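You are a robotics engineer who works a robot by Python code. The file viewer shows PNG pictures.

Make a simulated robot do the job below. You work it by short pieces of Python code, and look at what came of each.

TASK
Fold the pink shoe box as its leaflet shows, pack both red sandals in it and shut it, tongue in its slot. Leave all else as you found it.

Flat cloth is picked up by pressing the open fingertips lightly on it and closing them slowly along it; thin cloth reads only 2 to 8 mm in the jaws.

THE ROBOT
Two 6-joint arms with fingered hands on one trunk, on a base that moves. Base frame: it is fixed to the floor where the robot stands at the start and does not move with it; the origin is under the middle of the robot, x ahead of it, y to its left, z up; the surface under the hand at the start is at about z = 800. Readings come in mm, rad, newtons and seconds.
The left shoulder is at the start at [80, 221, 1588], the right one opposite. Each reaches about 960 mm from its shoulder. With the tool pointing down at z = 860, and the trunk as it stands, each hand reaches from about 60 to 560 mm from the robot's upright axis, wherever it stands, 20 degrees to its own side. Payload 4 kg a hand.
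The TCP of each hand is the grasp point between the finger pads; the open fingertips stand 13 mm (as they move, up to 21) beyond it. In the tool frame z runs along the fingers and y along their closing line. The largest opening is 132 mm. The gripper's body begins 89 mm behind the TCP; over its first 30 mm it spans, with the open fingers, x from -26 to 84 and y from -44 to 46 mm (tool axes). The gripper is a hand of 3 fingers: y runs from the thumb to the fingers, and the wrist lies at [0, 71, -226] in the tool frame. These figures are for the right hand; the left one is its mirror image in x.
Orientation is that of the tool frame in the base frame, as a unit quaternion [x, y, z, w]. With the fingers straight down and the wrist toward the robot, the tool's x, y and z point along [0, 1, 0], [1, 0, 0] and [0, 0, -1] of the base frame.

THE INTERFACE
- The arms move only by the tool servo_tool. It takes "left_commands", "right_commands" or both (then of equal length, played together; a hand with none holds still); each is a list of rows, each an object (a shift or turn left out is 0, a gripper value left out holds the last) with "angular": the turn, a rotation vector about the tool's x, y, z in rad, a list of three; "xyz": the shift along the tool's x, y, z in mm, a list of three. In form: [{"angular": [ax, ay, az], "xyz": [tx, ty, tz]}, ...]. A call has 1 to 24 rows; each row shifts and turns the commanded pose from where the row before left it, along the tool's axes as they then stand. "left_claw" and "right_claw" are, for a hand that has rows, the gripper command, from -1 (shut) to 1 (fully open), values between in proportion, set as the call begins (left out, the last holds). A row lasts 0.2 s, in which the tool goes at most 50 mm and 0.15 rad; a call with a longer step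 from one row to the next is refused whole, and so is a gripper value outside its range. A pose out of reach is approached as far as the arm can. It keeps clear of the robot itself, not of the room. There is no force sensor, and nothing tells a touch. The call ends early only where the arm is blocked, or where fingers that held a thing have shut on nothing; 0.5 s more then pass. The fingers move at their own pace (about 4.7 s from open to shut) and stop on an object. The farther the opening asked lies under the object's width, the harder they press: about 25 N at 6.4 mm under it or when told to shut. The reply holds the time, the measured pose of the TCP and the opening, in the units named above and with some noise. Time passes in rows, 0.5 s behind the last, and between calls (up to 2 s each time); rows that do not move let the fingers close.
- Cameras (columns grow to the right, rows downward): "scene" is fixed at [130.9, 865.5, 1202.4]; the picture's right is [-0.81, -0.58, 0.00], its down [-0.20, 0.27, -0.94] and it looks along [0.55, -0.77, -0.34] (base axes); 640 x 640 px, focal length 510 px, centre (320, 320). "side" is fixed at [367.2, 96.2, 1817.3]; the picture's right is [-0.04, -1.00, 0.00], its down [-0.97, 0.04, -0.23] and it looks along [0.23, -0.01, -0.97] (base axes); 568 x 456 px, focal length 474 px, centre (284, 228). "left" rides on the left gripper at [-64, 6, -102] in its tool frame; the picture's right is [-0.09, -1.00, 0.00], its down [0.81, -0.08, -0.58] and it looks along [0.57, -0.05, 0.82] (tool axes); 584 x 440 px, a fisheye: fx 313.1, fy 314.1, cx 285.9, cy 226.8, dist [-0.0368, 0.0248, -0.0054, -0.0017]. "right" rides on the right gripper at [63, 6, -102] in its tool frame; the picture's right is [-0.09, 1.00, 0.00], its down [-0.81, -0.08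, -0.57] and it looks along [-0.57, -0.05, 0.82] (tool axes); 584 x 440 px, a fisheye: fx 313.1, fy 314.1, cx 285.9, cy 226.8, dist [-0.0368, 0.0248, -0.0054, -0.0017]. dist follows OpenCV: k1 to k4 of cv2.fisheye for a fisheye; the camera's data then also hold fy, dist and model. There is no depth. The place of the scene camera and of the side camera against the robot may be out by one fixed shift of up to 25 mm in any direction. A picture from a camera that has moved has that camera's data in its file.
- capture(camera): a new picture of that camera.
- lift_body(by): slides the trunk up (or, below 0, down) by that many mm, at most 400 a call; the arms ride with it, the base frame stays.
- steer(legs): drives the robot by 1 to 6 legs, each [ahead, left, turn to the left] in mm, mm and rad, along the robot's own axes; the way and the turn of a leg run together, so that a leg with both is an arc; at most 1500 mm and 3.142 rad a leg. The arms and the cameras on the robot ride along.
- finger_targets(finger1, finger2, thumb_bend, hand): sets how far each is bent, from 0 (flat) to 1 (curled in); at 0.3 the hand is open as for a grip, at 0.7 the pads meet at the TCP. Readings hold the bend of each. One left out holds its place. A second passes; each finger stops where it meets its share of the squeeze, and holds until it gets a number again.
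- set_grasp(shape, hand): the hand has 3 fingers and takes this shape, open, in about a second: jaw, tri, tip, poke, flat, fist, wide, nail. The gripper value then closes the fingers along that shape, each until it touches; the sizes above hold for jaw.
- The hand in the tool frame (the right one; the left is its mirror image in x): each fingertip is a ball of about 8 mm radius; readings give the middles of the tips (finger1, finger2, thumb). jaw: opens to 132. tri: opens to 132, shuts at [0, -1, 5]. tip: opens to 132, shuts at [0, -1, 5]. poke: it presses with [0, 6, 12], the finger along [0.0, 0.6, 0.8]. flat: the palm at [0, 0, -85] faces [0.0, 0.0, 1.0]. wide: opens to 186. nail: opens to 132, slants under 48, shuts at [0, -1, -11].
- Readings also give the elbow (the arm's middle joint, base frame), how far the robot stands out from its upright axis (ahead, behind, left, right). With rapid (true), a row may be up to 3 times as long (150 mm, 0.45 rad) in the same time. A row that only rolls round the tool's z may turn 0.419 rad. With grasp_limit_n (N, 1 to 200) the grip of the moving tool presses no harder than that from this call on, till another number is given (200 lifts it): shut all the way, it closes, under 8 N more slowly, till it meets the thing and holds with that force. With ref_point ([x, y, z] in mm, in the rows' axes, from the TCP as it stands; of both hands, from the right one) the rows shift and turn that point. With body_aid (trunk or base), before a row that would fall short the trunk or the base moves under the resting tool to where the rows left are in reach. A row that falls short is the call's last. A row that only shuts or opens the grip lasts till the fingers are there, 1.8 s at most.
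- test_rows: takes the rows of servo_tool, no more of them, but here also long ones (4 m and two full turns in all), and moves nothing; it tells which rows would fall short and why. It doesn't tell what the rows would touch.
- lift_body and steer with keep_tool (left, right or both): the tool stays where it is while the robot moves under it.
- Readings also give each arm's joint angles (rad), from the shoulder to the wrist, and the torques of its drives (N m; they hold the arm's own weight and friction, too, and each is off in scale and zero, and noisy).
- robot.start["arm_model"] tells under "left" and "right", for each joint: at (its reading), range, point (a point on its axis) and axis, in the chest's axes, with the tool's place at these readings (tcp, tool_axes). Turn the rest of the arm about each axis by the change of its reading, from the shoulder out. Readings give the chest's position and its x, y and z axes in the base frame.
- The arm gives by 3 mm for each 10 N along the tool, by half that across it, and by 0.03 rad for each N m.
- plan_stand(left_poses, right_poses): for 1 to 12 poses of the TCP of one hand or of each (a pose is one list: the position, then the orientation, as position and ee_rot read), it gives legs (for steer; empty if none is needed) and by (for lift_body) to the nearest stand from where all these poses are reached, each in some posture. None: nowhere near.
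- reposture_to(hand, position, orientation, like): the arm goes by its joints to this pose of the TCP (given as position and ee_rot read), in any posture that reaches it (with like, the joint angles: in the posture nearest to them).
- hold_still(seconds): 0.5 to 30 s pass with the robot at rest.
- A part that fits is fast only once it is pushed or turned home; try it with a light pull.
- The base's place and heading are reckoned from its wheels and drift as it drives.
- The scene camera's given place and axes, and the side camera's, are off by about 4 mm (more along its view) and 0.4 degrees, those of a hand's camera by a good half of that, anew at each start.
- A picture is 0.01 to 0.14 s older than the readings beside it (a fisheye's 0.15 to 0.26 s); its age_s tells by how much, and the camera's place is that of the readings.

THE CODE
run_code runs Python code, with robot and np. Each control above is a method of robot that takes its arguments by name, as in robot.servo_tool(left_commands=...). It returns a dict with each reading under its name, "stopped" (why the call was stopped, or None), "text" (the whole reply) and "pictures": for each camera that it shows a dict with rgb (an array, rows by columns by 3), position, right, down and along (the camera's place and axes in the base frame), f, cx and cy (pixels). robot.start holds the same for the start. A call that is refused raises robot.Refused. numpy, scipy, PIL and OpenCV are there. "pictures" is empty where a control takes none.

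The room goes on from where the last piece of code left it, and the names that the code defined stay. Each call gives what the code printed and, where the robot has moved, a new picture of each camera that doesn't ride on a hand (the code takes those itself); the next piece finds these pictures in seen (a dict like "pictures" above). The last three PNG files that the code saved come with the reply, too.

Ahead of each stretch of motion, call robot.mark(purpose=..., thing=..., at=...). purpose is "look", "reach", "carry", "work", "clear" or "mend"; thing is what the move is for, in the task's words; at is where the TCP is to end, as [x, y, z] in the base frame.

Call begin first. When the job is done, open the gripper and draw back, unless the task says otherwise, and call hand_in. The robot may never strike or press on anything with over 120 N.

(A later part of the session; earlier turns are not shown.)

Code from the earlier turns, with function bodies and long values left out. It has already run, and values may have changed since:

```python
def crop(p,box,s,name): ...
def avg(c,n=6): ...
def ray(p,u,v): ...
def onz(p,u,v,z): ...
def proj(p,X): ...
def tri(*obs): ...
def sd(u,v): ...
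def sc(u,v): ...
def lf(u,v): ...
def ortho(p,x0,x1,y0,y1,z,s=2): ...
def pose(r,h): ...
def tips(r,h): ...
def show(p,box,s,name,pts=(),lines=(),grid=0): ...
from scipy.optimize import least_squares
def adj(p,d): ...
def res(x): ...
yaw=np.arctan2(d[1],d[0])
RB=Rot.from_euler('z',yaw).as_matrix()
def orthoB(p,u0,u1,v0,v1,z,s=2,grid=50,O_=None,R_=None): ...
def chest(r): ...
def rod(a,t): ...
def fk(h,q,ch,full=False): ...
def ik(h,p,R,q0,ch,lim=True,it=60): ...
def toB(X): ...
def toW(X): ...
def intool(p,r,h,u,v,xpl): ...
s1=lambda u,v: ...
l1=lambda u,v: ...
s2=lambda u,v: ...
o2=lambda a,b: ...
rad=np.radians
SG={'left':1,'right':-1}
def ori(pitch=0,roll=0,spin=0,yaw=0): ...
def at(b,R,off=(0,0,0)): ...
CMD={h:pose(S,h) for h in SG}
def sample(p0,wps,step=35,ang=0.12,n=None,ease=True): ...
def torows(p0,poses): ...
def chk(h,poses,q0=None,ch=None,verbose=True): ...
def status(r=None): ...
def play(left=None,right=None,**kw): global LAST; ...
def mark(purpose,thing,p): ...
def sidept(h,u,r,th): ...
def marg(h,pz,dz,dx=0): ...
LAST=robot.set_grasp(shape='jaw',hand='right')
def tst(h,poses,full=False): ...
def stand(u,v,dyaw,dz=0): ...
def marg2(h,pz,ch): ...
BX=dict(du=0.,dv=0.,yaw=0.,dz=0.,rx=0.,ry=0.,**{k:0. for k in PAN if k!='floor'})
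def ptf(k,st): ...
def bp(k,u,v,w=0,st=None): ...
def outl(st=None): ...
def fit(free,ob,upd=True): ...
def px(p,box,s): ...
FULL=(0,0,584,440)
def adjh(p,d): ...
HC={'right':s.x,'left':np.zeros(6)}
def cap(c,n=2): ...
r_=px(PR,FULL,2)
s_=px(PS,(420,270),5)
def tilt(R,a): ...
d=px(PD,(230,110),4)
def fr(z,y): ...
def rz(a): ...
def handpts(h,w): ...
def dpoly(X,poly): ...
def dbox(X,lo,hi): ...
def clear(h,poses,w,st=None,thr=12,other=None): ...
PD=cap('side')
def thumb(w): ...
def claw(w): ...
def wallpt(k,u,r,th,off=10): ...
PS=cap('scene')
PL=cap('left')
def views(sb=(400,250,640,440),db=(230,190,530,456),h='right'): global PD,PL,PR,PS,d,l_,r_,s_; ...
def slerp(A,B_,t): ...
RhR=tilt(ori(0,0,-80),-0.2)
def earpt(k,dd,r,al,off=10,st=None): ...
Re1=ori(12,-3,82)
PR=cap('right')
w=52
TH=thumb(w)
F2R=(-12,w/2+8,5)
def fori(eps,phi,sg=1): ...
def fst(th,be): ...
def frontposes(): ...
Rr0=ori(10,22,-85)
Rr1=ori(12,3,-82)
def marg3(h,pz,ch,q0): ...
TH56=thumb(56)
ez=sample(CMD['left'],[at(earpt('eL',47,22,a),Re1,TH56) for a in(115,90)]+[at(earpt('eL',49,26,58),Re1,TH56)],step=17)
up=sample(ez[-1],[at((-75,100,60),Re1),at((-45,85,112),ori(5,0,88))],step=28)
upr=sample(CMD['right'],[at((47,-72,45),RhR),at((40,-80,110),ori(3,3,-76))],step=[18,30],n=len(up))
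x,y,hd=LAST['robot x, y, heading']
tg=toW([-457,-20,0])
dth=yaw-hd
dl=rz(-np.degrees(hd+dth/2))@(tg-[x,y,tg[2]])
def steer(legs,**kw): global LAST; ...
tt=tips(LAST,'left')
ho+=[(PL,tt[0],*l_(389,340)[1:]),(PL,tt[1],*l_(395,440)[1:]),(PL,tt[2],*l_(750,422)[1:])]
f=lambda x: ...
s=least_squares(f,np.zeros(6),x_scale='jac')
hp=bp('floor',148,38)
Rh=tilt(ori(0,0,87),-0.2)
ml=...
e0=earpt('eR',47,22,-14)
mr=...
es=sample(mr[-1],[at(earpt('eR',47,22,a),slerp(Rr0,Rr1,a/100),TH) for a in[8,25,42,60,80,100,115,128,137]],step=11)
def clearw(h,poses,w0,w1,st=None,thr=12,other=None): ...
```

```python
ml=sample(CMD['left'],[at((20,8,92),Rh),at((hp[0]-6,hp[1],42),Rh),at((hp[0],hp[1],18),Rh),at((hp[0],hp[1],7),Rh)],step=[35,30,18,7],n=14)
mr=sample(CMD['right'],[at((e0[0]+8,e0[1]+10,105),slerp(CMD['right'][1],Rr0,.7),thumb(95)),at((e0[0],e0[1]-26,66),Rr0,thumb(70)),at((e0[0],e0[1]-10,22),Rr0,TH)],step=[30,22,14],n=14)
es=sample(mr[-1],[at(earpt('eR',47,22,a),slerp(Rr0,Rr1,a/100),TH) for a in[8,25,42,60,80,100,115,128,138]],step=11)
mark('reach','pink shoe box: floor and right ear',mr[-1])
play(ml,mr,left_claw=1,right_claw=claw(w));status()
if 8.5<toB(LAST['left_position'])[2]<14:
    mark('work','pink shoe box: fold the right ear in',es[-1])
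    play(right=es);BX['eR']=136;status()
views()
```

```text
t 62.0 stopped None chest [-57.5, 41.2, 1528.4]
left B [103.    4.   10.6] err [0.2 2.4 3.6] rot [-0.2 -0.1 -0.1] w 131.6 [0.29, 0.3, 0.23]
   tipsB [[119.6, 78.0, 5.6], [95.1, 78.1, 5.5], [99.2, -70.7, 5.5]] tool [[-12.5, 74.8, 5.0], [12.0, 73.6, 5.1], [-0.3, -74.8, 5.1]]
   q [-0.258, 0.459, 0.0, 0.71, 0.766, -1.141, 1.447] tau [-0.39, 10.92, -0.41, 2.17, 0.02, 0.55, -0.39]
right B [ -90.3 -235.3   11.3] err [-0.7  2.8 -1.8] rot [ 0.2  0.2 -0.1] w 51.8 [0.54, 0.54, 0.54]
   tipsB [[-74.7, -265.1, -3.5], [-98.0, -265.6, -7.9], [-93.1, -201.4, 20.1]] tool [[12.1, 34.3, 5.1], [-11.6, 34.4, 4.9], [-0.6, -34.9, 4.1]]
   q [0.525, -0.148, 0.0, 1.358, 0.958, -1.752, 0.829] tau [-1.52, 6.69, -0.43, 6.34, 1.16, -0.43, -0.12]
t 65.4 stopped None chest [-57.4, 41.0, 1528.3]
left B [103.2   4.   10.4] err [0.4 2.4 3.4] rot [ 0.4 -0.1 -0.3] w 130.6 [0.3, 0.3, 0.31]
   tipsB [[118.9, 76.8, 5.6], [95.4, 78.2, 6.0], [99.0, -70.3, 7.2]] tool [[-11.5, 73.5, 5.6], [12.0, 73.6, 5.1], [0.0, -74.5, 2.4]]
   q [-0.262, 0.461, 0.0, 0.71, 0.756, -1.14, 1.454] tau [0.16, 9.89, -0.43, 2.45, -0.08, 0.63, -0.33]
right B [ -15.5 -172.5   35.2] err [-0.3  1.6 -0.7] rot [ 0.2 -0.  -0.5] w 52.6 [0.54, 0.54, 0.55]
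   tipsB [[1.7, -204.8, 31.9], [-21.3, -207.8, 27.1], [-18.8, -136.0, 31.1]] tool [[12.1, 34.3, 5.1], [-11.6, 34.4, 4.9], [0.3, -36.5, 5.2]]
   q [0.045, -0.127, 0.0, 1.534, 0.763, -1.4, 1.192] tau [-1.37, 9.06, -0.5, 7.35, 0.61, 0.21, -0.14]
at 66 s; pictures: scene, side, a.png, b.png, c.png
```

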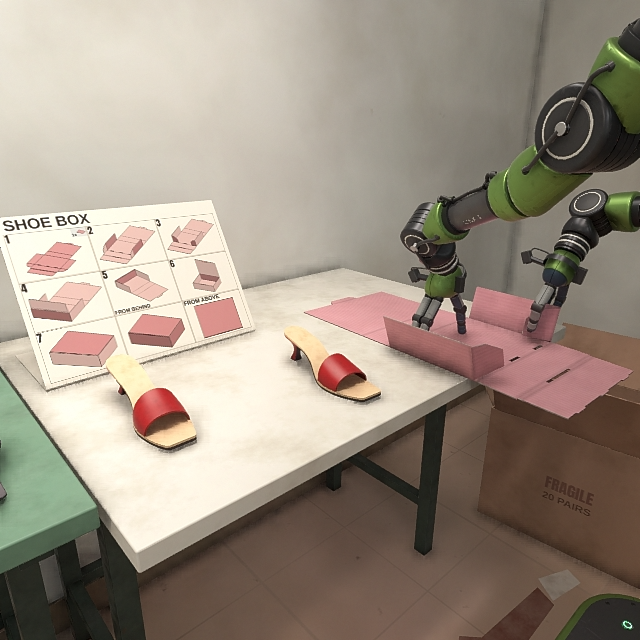

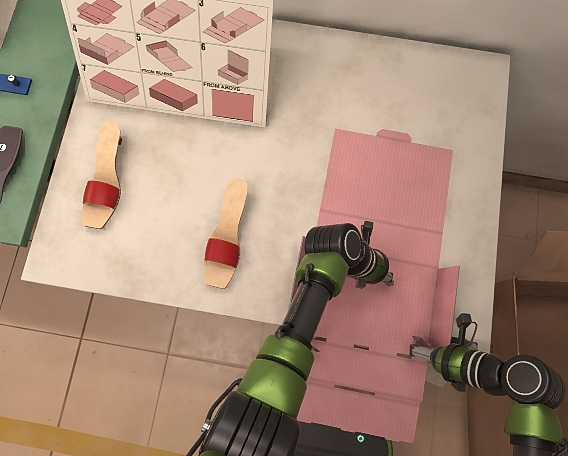

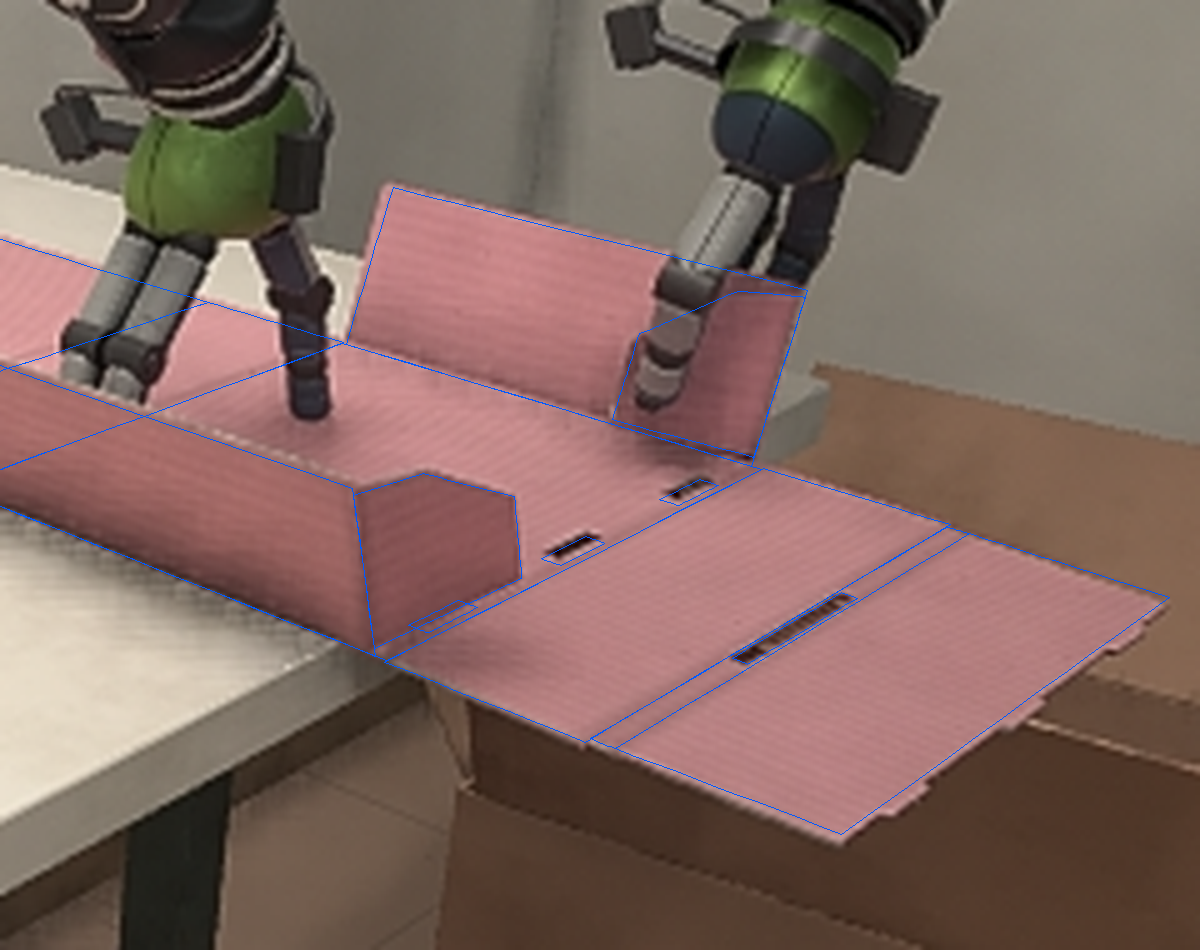

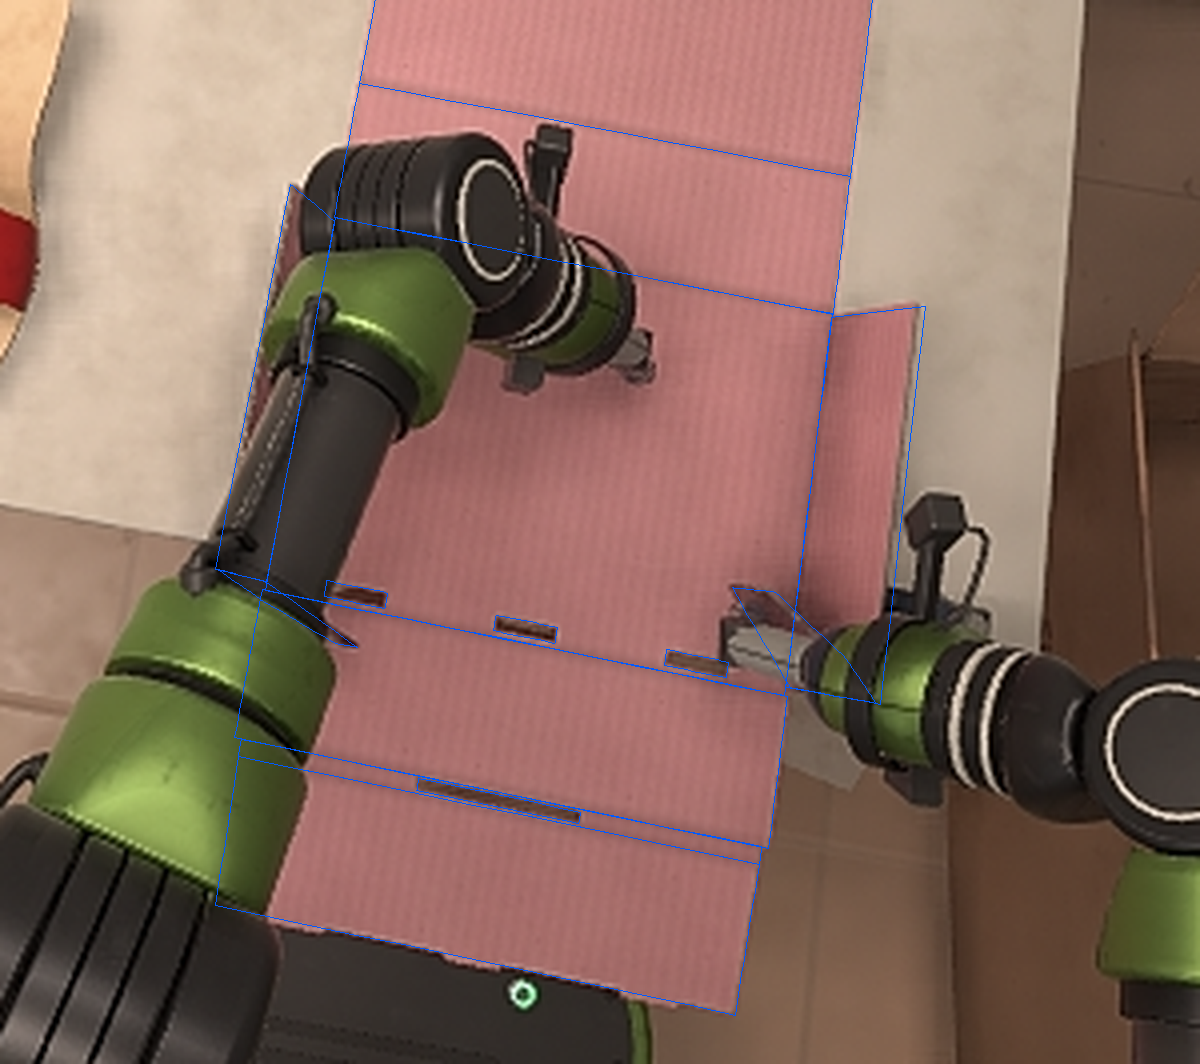

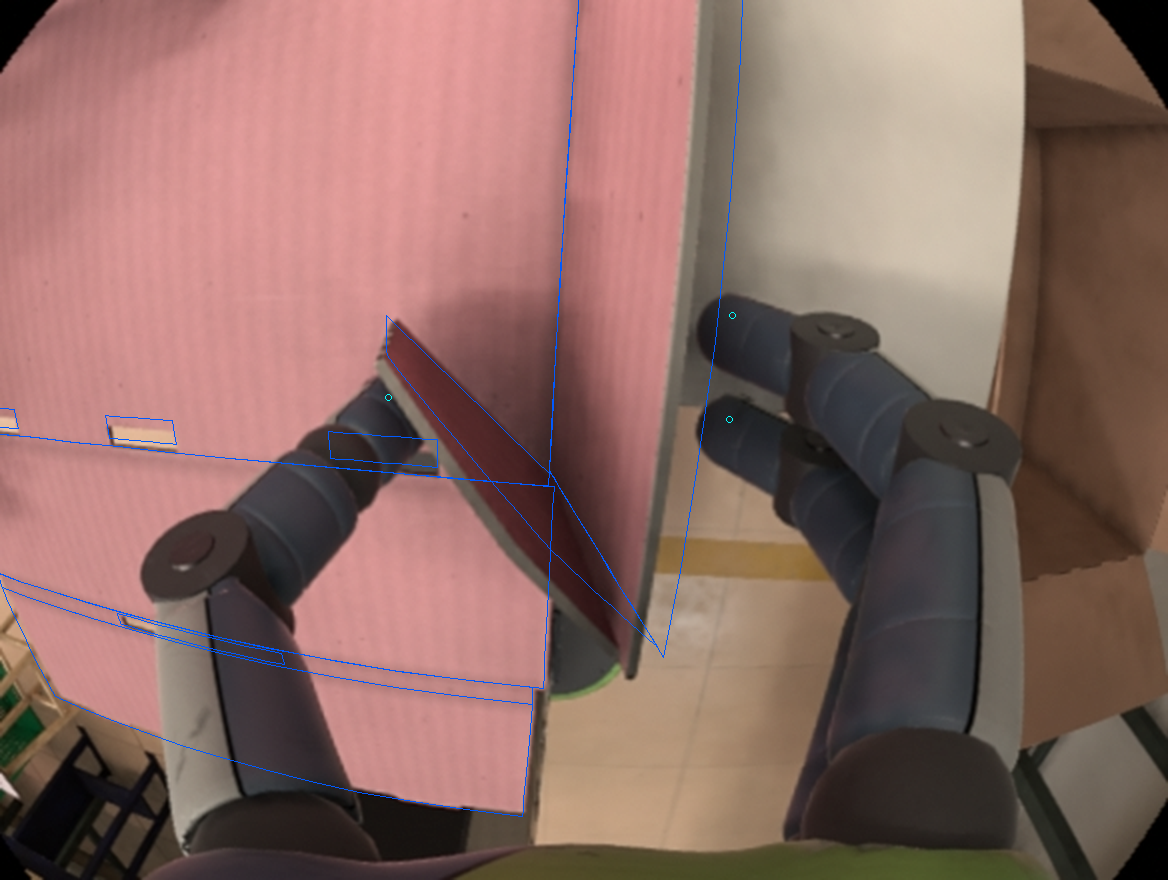

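```python
BX['eR']=68
def fori(eps,phi,dn=0):
    e,f=rad(eps),rad(phi);R=fr((np.cos(f)*np.sin(e),np.sin(f),-np.cos(f)*np.cos(e)),(np.cos(e),0,np.sin(e)))
    return rz(BX['yaw'])@rod(RB[:,0],-rad(dn))@R
FK=[(0,0,72,78,14,-124),(20,10,75,75,12,-120),(40,20,78,68,8,-116),(60,30,78,60,4,-112),(78,42,72,52,0,-109),(88,60,56,42,0,-107),(90,78,43,33,0,-106),(90,95,35,25,0,-105),(90,118,33,17,0,-104)]
def frontposes(): return [at(bp('i',-128.5,v,-9.5-(4 if th<30 else 0),fst(th,be)),fori(e,f,dn),F2R) for th,be,e,f,dn,v in FK]
FP=frontposes()
for k,pz in zip(FK,FP):
    s=fst(*k[:2]);s['eR']=s['eL']=68 if k[0]<55 else 87;R,t=ptf('f',s);tb=toB(pz[0]+pz[1]@TH);print(k,(tb-t)@R,marg3('right',pz,chest(LAST),[.3,-.1,0,1.3,.5,-1.5,-1.2]),end=' ');clear('right',[pz],w,s,thr=8,other=([CMD['left']],132))
ez=[at(earpt('eR',47,22,a),Rr1,TH) for a in(115,90)]+[at(earpt('eR',50,26,55),Rr1,TH)]
Rf0=FP[0][1];f0=bp('i',-128.5,-124)
ap=sample(CMD['right'],ez+[at((-118,-192,48),ori(16,10,-55)),at((-150,-235,42),ori(20,30,0)),at((-175,-222,0),slerp(ori(20,30,0),Rf0,.6)),at(f0+[0,-34,-16],Rf0,F2R),at(f0+[0,-2,-23],Rf0,F2R)],step=[17,17,17,30,30,30,25,16],ang=.145)
fp=sample(ap[-1],FP,step=14,ang=.12)
chk('right',ap);chk('right',ap+fp);print(tst('right',ap),tst('right',ap+fp));clear('right',ap[5:],w);print(len(ap),len(fp))
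```

```text
(0, 0, 72, 78, 14, -124) [-161.2 -137.5  -74. ]  0.66 -0.20 -1.28 -2.08/662  right {'i': (-7.9, 0, 'f12')}
(20, 10, 75, 75, 12, -120) [-136.3 -131.1  -74.1]  0.67 -0.32 -1.39 -2.04/617  right {'i': (-3.7, 0, 'f22')}
(40, 20, 78, 68, 8, -116) [-106.9 -121.5  -59.3]  0.63 -0.39 -1.40 -1.93/583  right {'i': (-0.9, 0, 'f21')}
(60, 30, 78, 60, 4, -112) [ -83.2 -111.4  -39.4]  0.52 -0.41 -1.32 -1.72/566  right {'i': (0.8, 0, 'f22')}
(78, 42, 72, 52, 0, -109) [ -68.8 -102.4  -19.1]  0.37 -0.38 -1.26 -1.40/560  right {'i': (0.7, 0, 'f22')}
(88, 60, 56, 42, 0, -107) [-63.9 -98.8 -11.8]  0.19 -0.35 -1.34 -0.85/536  right {'eR': (5.8, 0, 'th2'), 'f': (2.0, 0, 'th2'), 'i': (0.8, 0, 'f22')}
(90, 78, 43, 33, 0, -106) [-61.  -96.5 -11. ]  0.05 -0.30 -1.48 -0.46/525  right {'eR': (2.8, 0, 'th2'), 'f': (1.3, 0, 'th2'), 'i': (0.8, 0, 'f22')}
(90, 95, 35, 25, 0, -105) [-54.9 -94.5 -11. ] -0.06 -0.25 -1.58 -0.20/526  right {'eR': (2.8, 0, 'th2'), 'f': (1.3, 0, 'th2'), 'i': (0.8, 0, 'f22')}
(90, 118, 33, 17, 0, -104) [-37.2 -92.8 -11.5] -0.17 -0.23 -1.55  0.00/535  right {'eR': (3.5, 0, 'th2'), 'f': (1.7, 0, 'th2'), 'i': (0.8, 0, 'f22')}
right n 26 err 0.0001 0 min [ 0.02 -0.35  0.95  0.25 -1.91 -2.16] max [ 0.79 -0.13  1.73  0.76 -1.25  1.2 ] dq 0.19
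right n 51 err 0.0001 0 min [-0.17 -0.41  0.95  0.25 -1.91 -2.16] max [ 0.79 -0.13  1.73  0.76 -1.25  1.2 ] dq 0.2
every row is in reach right hand would fall short: row 12, 13, 14 (row 12: the arm would meet the robot's body; short by 4.0 mm and 0.017 rad; another posture of the arm reaches the last pose; with body_aid the robot looks for a place from which the rows are in reach)
right {'i': (-3.2, 20, 'f12')}
26 25
at 66 s; pictures: scene, side
```

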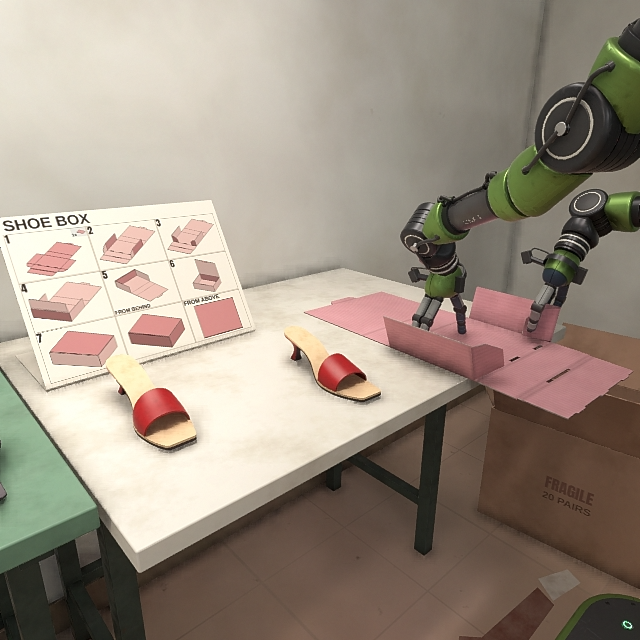

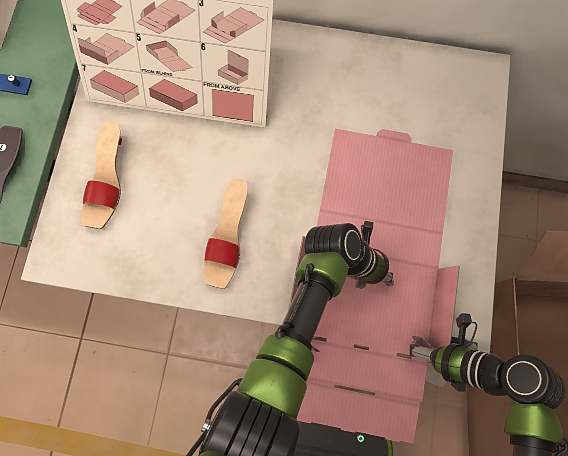

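```python
FK=[(0,0,78,84,10,-122),(20,10,78,83,5,-119),(40,20,78,78,0,-116),(60,30,78,70,0,-112),(78,42,72,60,0,-109),(88,60,56,47,0,-107),(90,78,43,35,0,-106),(90,95,35,25,0,-105),(90,118,33,17,0,-104)]
FP=frontposes()
for k,pz in zip(FK,FP):
    s=fst(*k[:2]);s['eR']=s['eL']=68 if k[0]<55 else 87;R,t=ptf('f',s);tb=toB(pz[0]+pz[1]@TH);print(k,(tb-t)@R,marg3('right',pz,chest(LAST),[.3,-.1,0,1.3,.5,-1.5,-1.2]),end=' ');clear('right',[pz],w,s,thr=8,other=([CMD['left']],132))
Rf0=FP[0][1];f0=bp('i',-128.5,-122)
ap=sample(CMD['right'],ez+[at((-118,-192,48),ori(16,10,-55)),at((-150,-235,42),ori(20,30,0)),at((-175,-228,-5),slerp(ori(20,30,0),Rf0,.6)),at(f0+[0,-38,-20],Rf0,F2R),at(f0+[0,-2,-24],Rf0,F2R)],step=[17,17,17,30,30,30,25,16],ang=.145)
fp=sample(ap[-1],FP,step=14,ang=.12)
chk('right',ap);chk('right',ap+fp);print(tst('right',ap),tst('right',ap+fp));clear('right',ap[5:],w);print(len(ap),len(fp))
```

```text
(0, 0, 78, 84, 10, -122) [-154.6 -133.   -77.5]  0.65 -0.07 -1.27 -2.29/691  right {'i': (-7.7, 0, 'f12')}
(20, 10, 78, 83, 5, -119) [-132.6 -124.2  -75.1]  0.66 -0.17 -1.46 -2.22/660  right {'i': (-2.3, 0, 'f22')}
(40, 20, 78, 78, 0, -116) [-107.2 -114.5  -59.6]  0.62 -0.23 -1.55 -2.08/632  right {'i': (-1.8, 0, 'f22')}
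(60, 30, 78, 70, 0, -112) [ -83.8 -108.8  -39.8]  0.54 -0.28 -1.48 -1.86/600  right {'i': (0.8, 0, 'f22')}
(78, 42, 72, 60, 0, -109) [ -69.2 -103.9  -19.8]  0.41 -0.30 -1.39 -1.52/579  right {'i': (0.7, 0, 'f22')}
(88, 60, 56, 47, 0, -107) [-64.3 -99.5 -12.3]  0.24 -0.31 -1.41 -0.97/549  right {'eR': (6.4, 0, 'th2'), 'f': (2.6, 0, 'th2'), 'i': (0.8, 0, 'f22')}
(90, 78, 43, 35, 0, -106) [-61.2 -96.7 -11.3]  0.07 -0.29 -1.50 -0.51/529  right {'eR': (3.1, 0, 'th2'), 'f': (1.5, 0, 'th2'), 'i': (0.8, 0, 'f22')}
(90, 95, 35, 25, 0, -105) [-54.9 -94.5 -11. ] -0.06 -0.25 -1.58 -0.20/526  right {'eR': (2.8, 0, 'th2'), 'f': (1.3, 0, 'th2'), 'i': (0.8, 0, 'f22')}
(90, 118, 33, 17, 0, -104) [-37.2 -92.8 -11.5] -0.17 -0.23 -1.55  0.00/535  right {'eR': (3.5, 0, 'th2'), 'f': (1.7, 0, 'th2'), 'i': (0.8, 0, 'f22')}
right n 27 err 0.0002 22 min [ 0.02 -0.35  0.64  0.25 -1.91 -2.38] max [ 0.81  0.02  1.73  0.76 -1.22  1.2 ] dq 0.2
right n 53 err 0.0002 22 min [-0.17 -0.35  0.64  0.25 -1.91 -2.38] max [ 0.81  0.02  1.73  0.77 -1.22  1.2 ] dq 0.2
every row is in reach every row is in reach
right {'i': (1.3, 21, 'f12')}
27 26
at 66 s; pictures: scene, side
```

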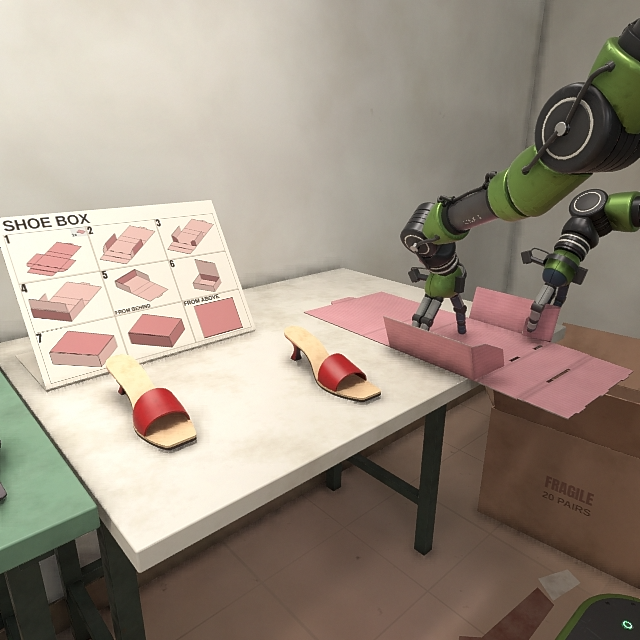

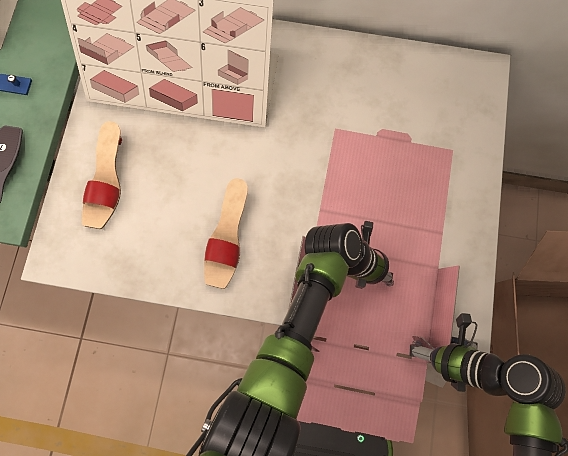

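```python
ap=sample(CMD['right'],ez+[at((-118,-192,48),ori(16,10,-55)),at((-150,-237,42),ori(20,30,0)),at((-175,-238,-7),slerp(ori(20,30,0),Rf0,.6)),at(f0+[0,-46,-22],Rf0,F2R),at(f0+[0,-2,-25],Rf0,F2R)],step=[17,17,17,30,30,30,25,18],ang=.145)
fp1=sample(ap[-1],FP[:5],step=16,ang=.12)
clear('right',ap[5:],w);t=tst('right',ap+fp1);print(t)
if 'every row' in t:
    mark('reach','pink shoe box: front wall',ap[-1])
    play(right=ap);status()
    mark('work','pink shoe box: fold the front wall up',fp1[-1])
    play(right=fp1);status();BX.update(f=78,t=21,i=21,eL=80,eR=80)
    views(h='left')
```

```text
right {'i': (2.2, 21, 'f12')}
every row is in reach
t 72.2 stopped None chest [-56.9, 39.3, 1525.9]
left B [103.6   4.   11.1] err [0.9 2.4 4.1] rot [-0.1 -0.2 -0.7] w 131.8 [0.3, 0.3, 0.3]
   tipsB [[119.9, 76.6, 5.7], [96.5, 78.2, 6.1], [98.9, -70.7, 7.3]] tool [[-11.5, 73.5, 5.6], [12.0, 73.6, 5.1], [-0.1, -74.9, 3.6]]
   q [-0.258, 0.463, 0.0, 0.707, 0.763, -1.143, 1.438] tau [-0.59, 9.45, -0.22, 1.31, 0.3, 0.21, 0.1]
right B [-198.  -160.7  -55.3] err [-0.8  1.2 -0.1] rot [ 0.2  0.1 -0.1] w 52.5 [0.54, 0.54, 0.54]
   tipsB [[-201.7, -148.2, -21.0], [-178.7, -152.3, -25.3], [-205.5, -162.1, -90.3]] tool [[12.1, 34.3, 5.1], [-11.6, 34.4, 4.9], [0.4, -35.6, 4.3]]
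   q [0.668, -0.035, 0.0, 0.702, 0.536, -1.225, -2.332] tau [-1.26, 5.47, -0.36, 1.79, 1.1, -1.0, -0.02]
t 75.7 stopped None chest [-57.4, 42.2, 1527.5]
left B [103.8   3.9  11. ] err [1.  2.3 4. ] rot [ 0.2 -0.3 -0.6] w 131.2 [0.3, 0.3, 0.31]
   tipsB [[119.9, 76.6, 6.0], [96.3, 78.7, 5.6], [99.2, -70.8, 6.9]] tool [[-11.5, 73.5, 5.6], [12.2, 74.1, 5.8], [-0.1, -74.9, 3.6]]
   q [-0.26, 0.466, 0.0, 0.702, 0.759, -1.138, 1.443] tau [-0.67, 9.26, -0.45, 1.14, 0.19, -0.01, 0.01]
right B [ -76.5 -136.9   94.6] err [-0.4  2.4  0.7] rot [-0.  -0.2 -0.2] w 52.2 [0.54, 0.54, 0.54]
   tipsB [[-73.2, -126.5, 129.7], [-52.9, -138.0, 124.0], [-85.5, -132.7, 60.2]] tool [[12.1, 34.3, 5.1], [-11.9, 35.2, 6.3], [0.4, -35.6, 4.3]]
   q [0.407, -0.314, 0.0, 1.51, 0.763, -1.382, -1.524] tau [-1.45, 3.64, -0.45, 6.65, 1.15, 0.02, 0.02]
at 76 s; pictures: scene, side, a.png, b.png, c.png
```

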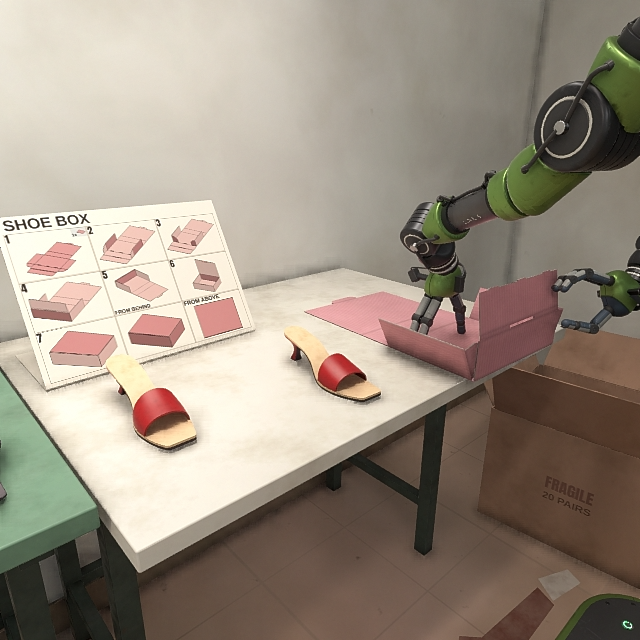

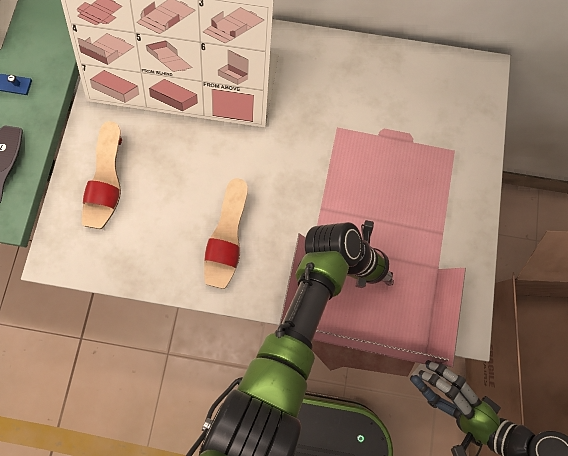

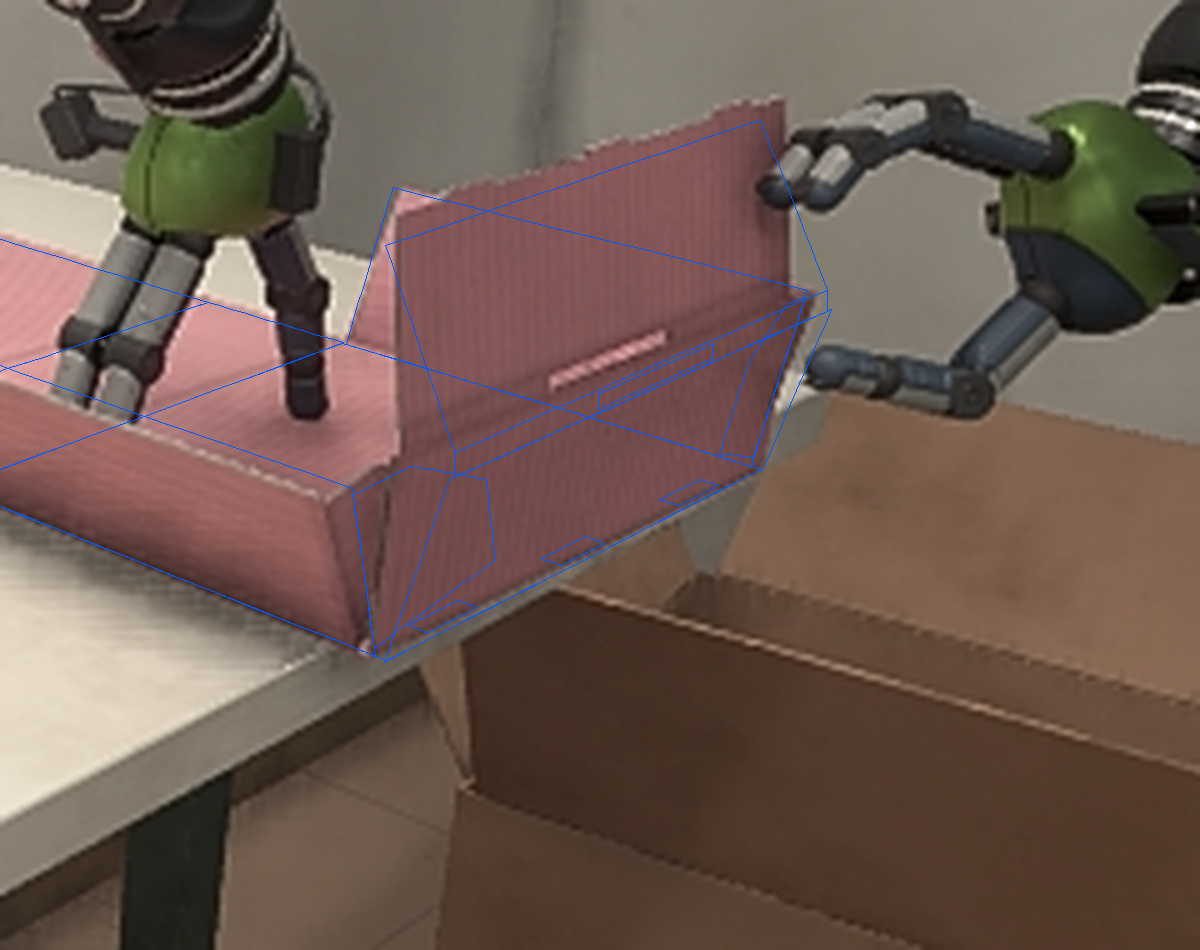

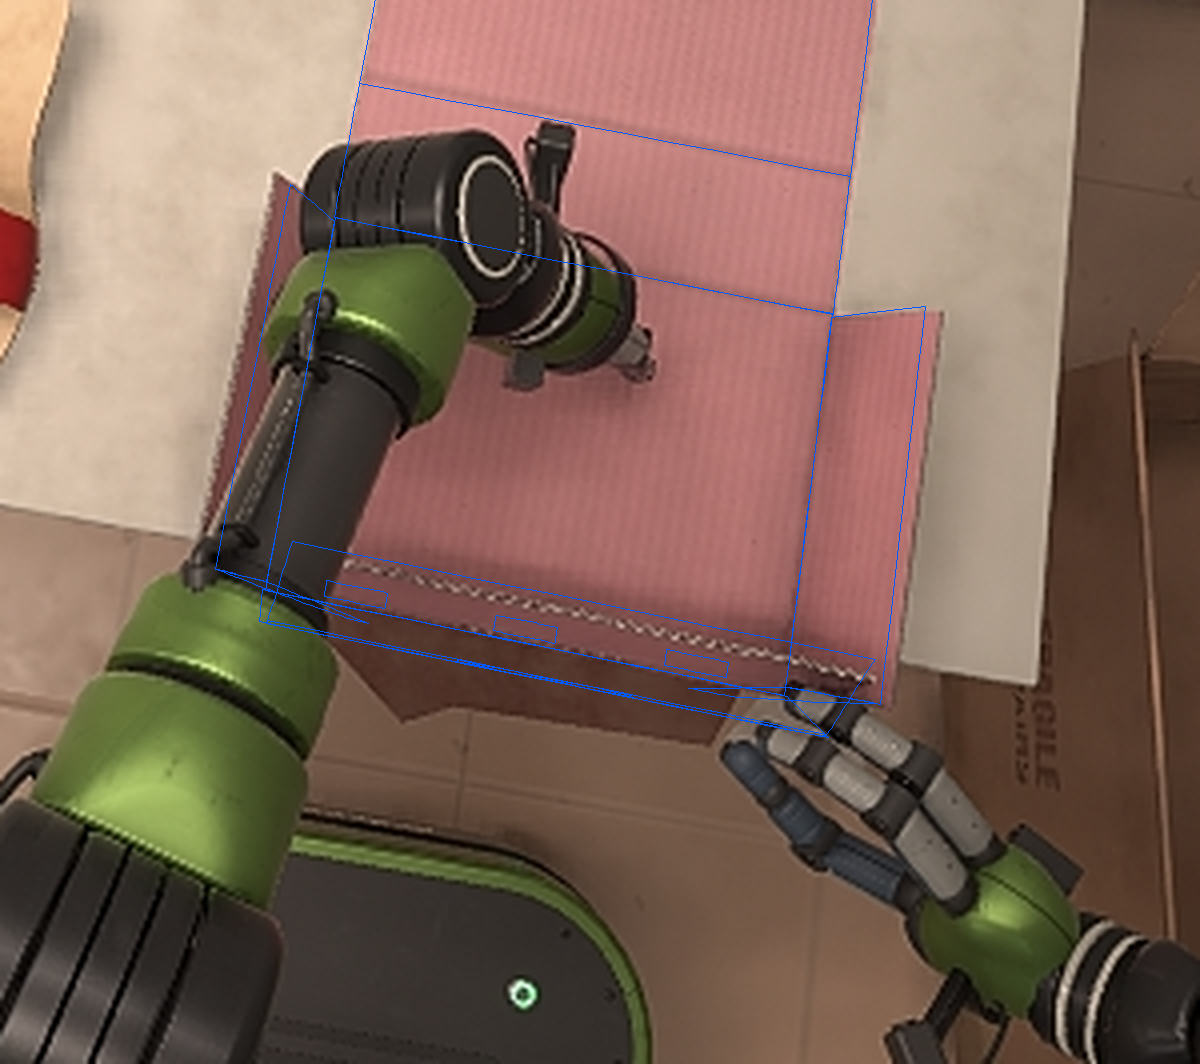

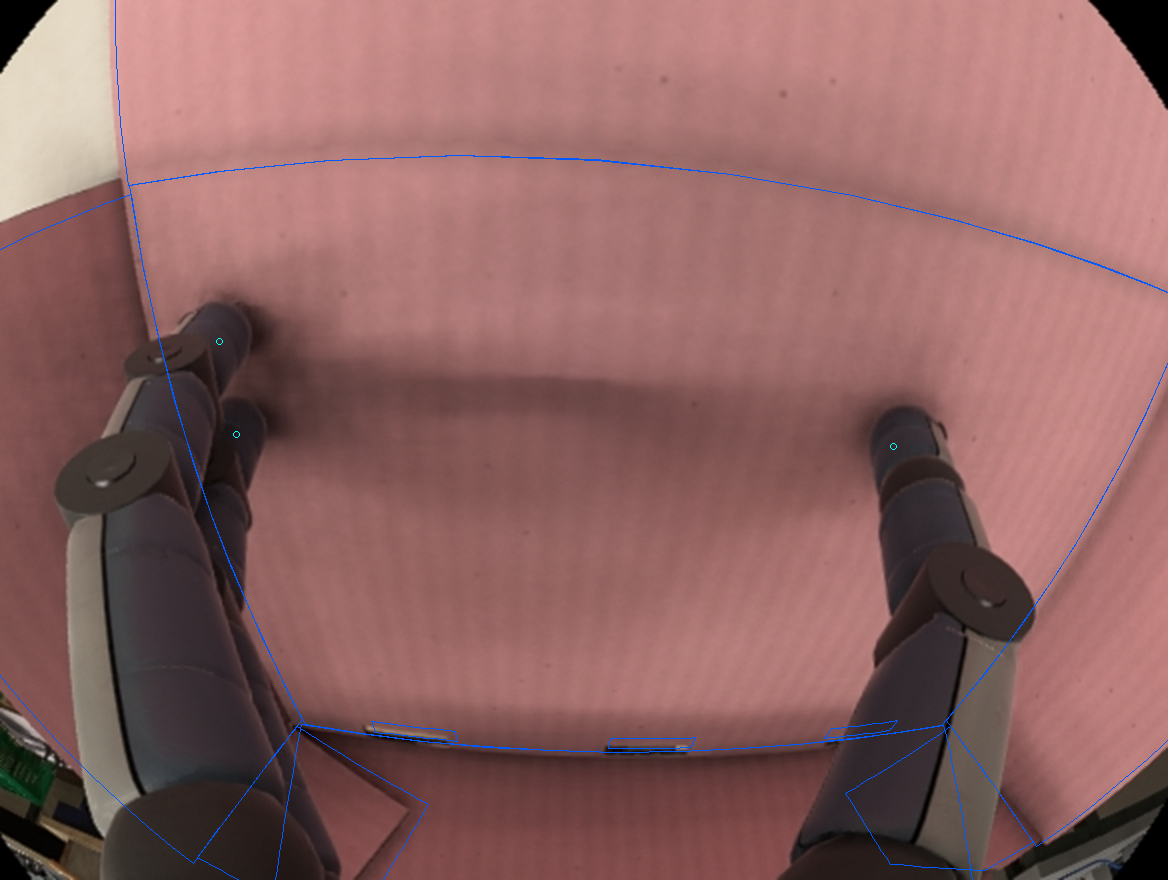

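```python
BX.update(f=92,t=6,i=6,sL=60,sR=62,eL=89,eR=89)
fit(['du','dv','yaw','f','t','sL','sR'],[(('sR',196,-211),d(942,312)),(('sL',196,211),d(273,172)),(('floor',196,-137),d(837,315)),(('l',275,136),d(364,80)),(('sL',1.5,211),s_(325,500)),(('f',-78,137),s_(392,461)),(('i',-158.7,130.8),s_(398,213)),(('i',-158.7,-130.8),s_(785,99)),(('t',-82,41.5),s_(550,386)),(('t',-82,-41.5),s_(666,335)),(('i',-158.7,-130.8),d(877,681)),(('f',-3,137),s_(375,655))])
show(PS,(440,250,600,400),8,'a.png');show(PR,FULL,2,'b.png',[],outl());show(PL,FULL,2,'c.png',[],outl())
```

```text
{'du': -44.0, 'dv': -31.1, 'yaw': -2.1, 'f': 90.9, 't': 2.0, 'sL': 62.0, 'sR': 63.7} res [[0.1, -0.2], [0.9, 0.8], [-0.2, 0.6], [-0.1, -0.6], [-0.4, 0.6], [0.3, -0.6], [0.6, 1.4], [-0.2, -0.0], [-0.4, -0.4], [0.1, 0.2], [0.1, -0.5], [-0.5, 0.9]]
at 76 s; pictures: a.png, b.png, c.png
```

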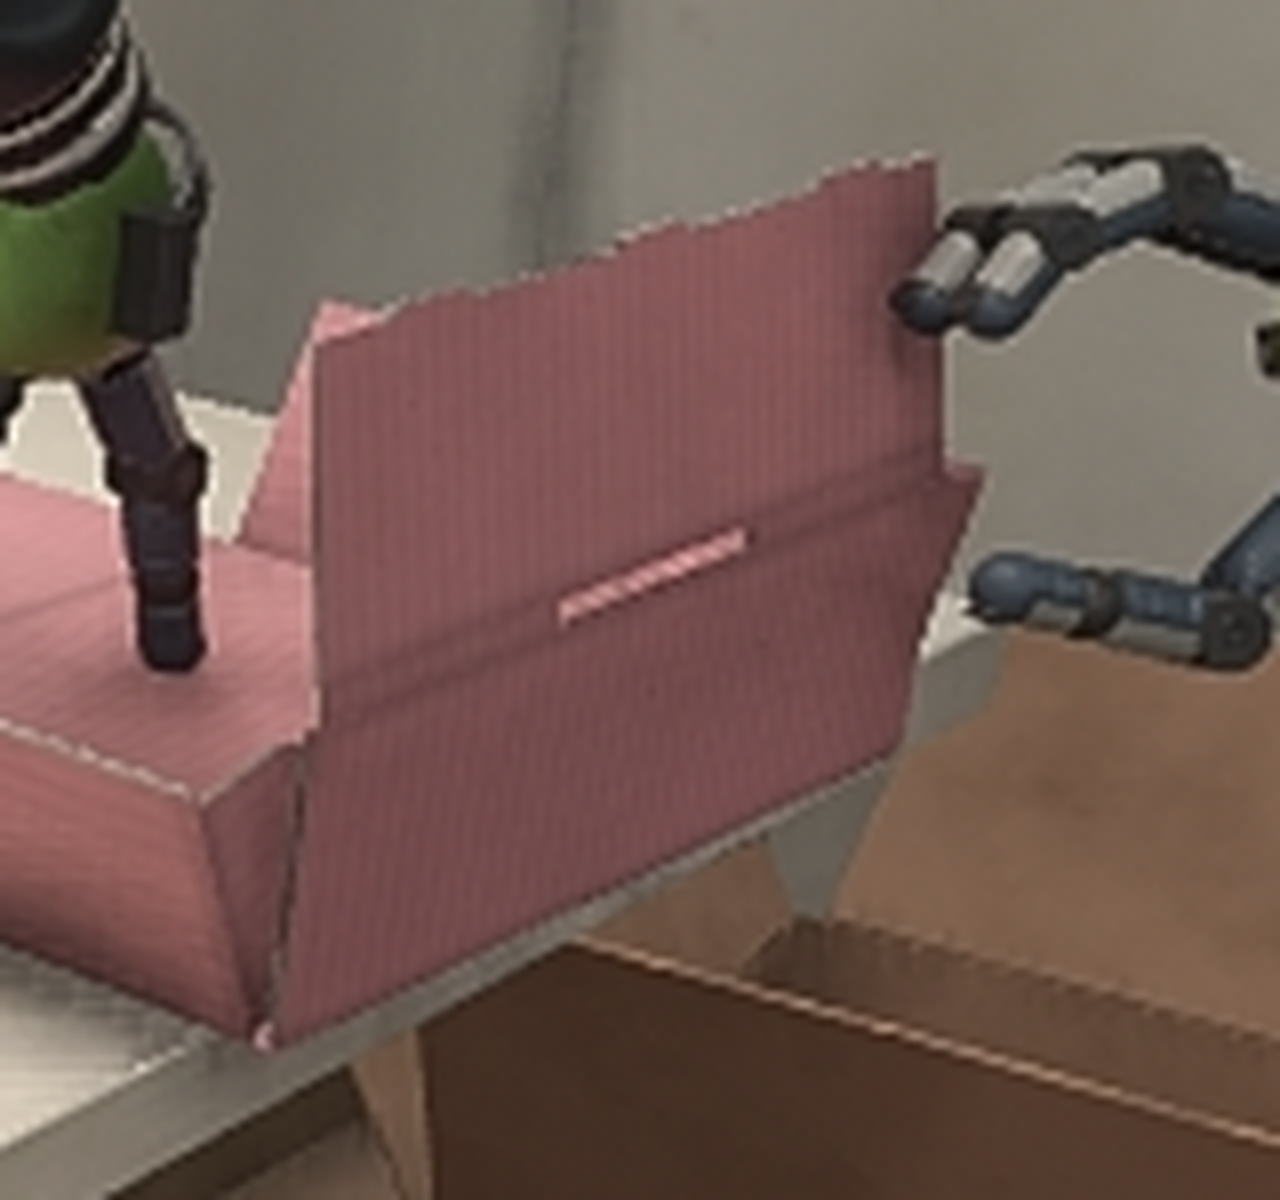

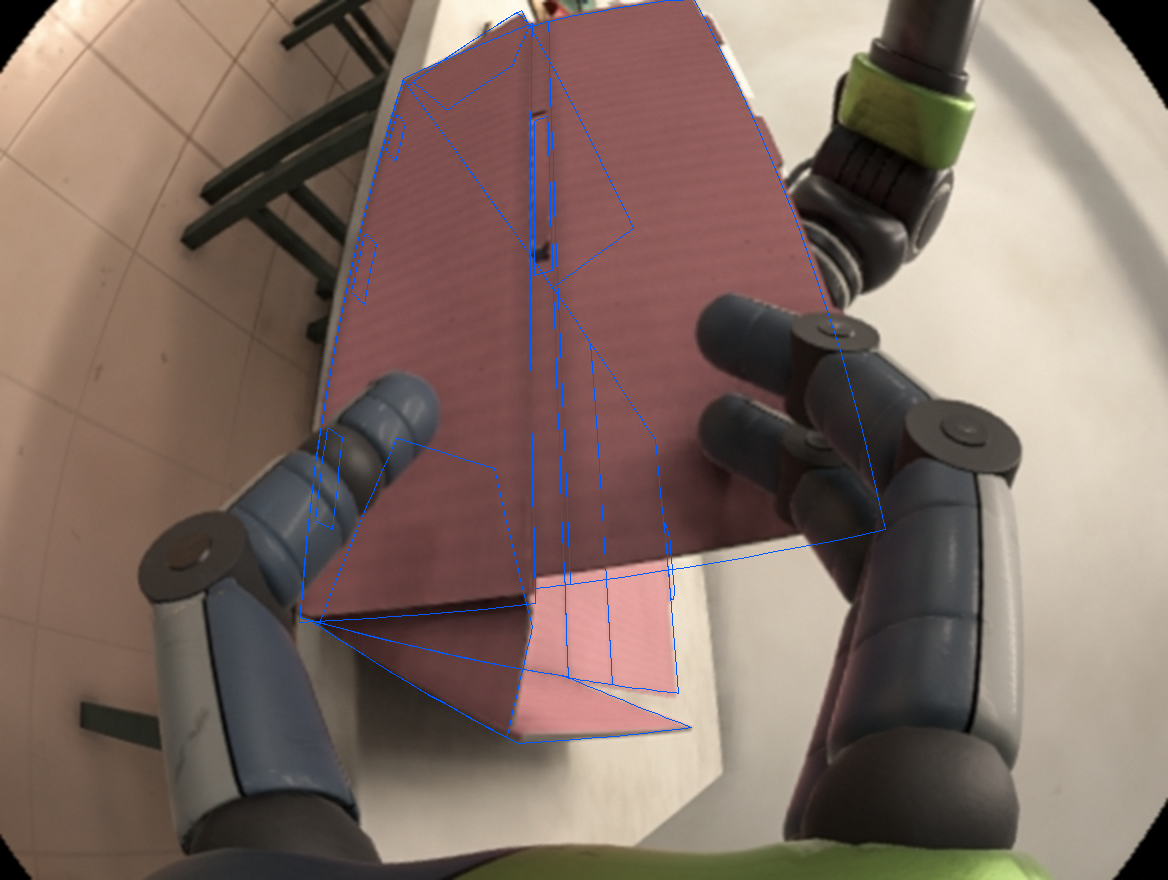

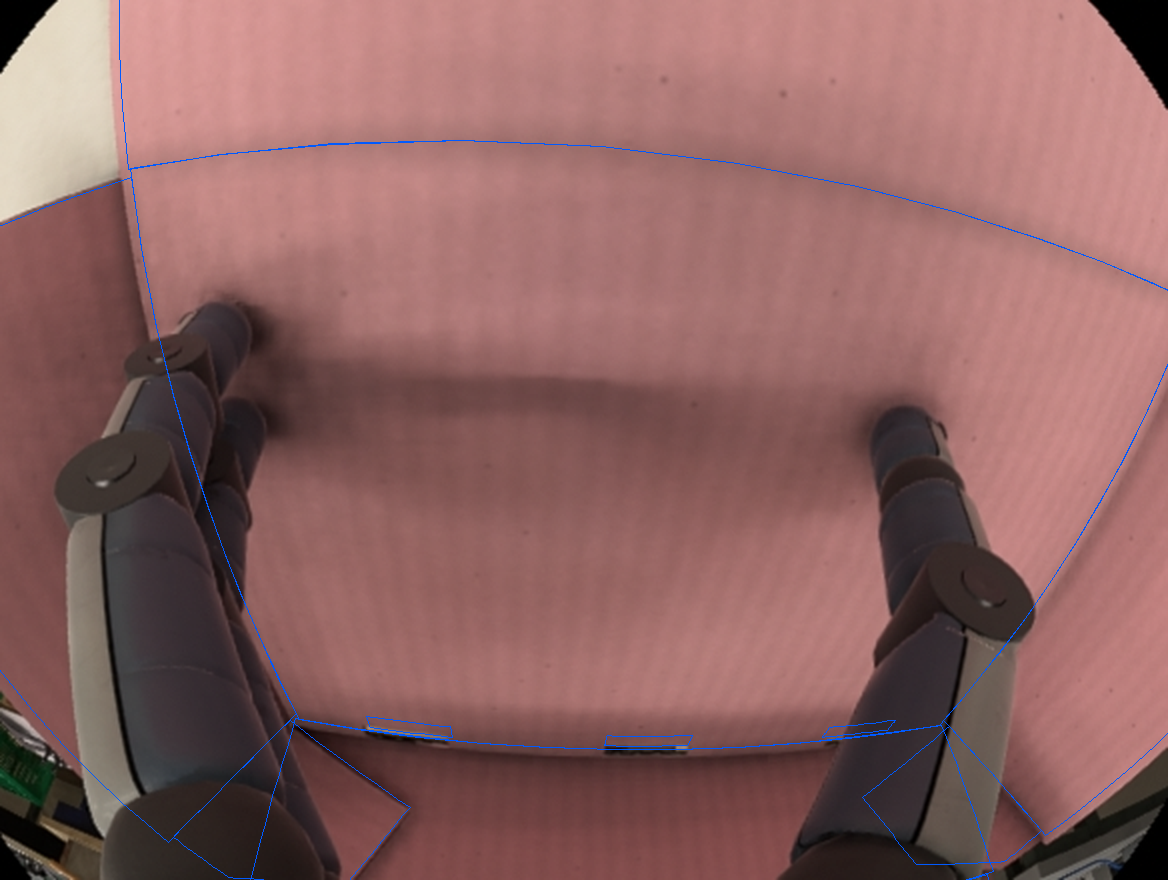

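```python
R,t=ptf('i',BX);print('F2 in flap coords',(toB(tips(LAST,'right'))[1]-t)@R)
from scipy.optimize import brentq
def rollpose(th,be,s,w,phi,v,toff=-11.5,eps=None):
    st=fst(th,be);F=(-12,w/2+8,5);pt=bp('i',-86.5-s,v,-9.5,st);R,t=ptf('f',st)
    def g(e):
        pz=at(pt,fori(e,phi),F);return ((toB(pz[0]+pz[1]@thumb(w))-t)@R)
    e=eps if eps is not None else brentq(lambda e:g(e)[2]-toff,3,95)
    print((th,be,s,w),'eps',round(e),'thumb',g(e));return at(pt,fori(e,phi),F)
w=60
K=[rollpose(91,9,64,w,58,-108,eps=68),rollpose(91,22,62,w,54,-108,-17),rollpose(90,42,57,w,48,-107,-12.5)]
r1=sample(CMD['right'],K,step=9);chk('right',r1);t=tst('right',r1);print(t)
clear('right',r1[-1:],w,fst(90,42),other=([CMD['left']],132))
if 'every row' in t:
    mark('work','pink shoe box: roll the front flap over',r1[-1])
    play(right=r1,right_claw=claw(w));status();BX.update(f=90,t=21,i=21);views()
```

```text
F2 in flap coords [-126.5 -107.1   -9.9]
(91, 9, 64, 60) eps 68 thumb [ -83.1 -102.5  -36.3]
(91, 22, 62, 60) eps 71 thumb [ -77.1 -101.8  -17. ]
(90, 42, 57, 60) eps 60 thumb [-72.6 -99.7 -12.5]
right n 8 err 0.0 6 min [ 0.25 -0.34  1.53  0.64 -1.45 -1.49] max [ 0.41 -0.31  1.66  0.75 -1.33 -1.02] dq 0.16
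every row is in reach
right {'eR': (7.5, 0, 'th2'), 'f': (2.7, 0, 'th2'), 't': (3.9, 0, 'th2'), 'i': (0.7, 0, 'f22')}
t 77.9 stopped None chest [-57.4, 42.5, 1527.5]
left B [103.9   4.2  11.2] err [1.1 2.5 4.2] rot [-0.1 -0.2 -0.3] w 131.4 [0.3, 0.3, 0.25]
   tipsB [[119.6, 76.9, 5.8], [96.0, 78.9, 5.5], [99.8, -70.6, 7.4]] tool [[-11.5, 73.5, 5.6], [12.2, 74.1, 5.8], [-0.1, -74.9, 3.6]]
   q [-0.258, 0.466, 0.0, 0.702, 0.763, -1.138, 1.442] tau [-0.53, 8.68, -0.5, 0.97, 0.15, -0.08, -0.07]
right B [ -46.5 -131.9  105.1] err [-0.3  1.8  0.9] rot [ 0.  -0.2 -0.2] w 60.7 [0.52, 0.51, 0.52]
   tipsB [[-32.1, -121.1, 141.3], [-16.5, -137.8, 133.7], [-63.3, -127.5, 69.3]] tool [[11.9, 38.4, 4.6], [-12.2, 39.8, 4.7], [0.3, -39.5, 4.7]]
   q [0.241, -0.346, 0.0, 1.676, 0.639, -1.363, -1.012] tau [-0.84, 4.05, -0.64, 5.76, 0.57, 0.01, 0.07]
at 78 s; pictures: scene, side, a.png, b.png, c.png
```

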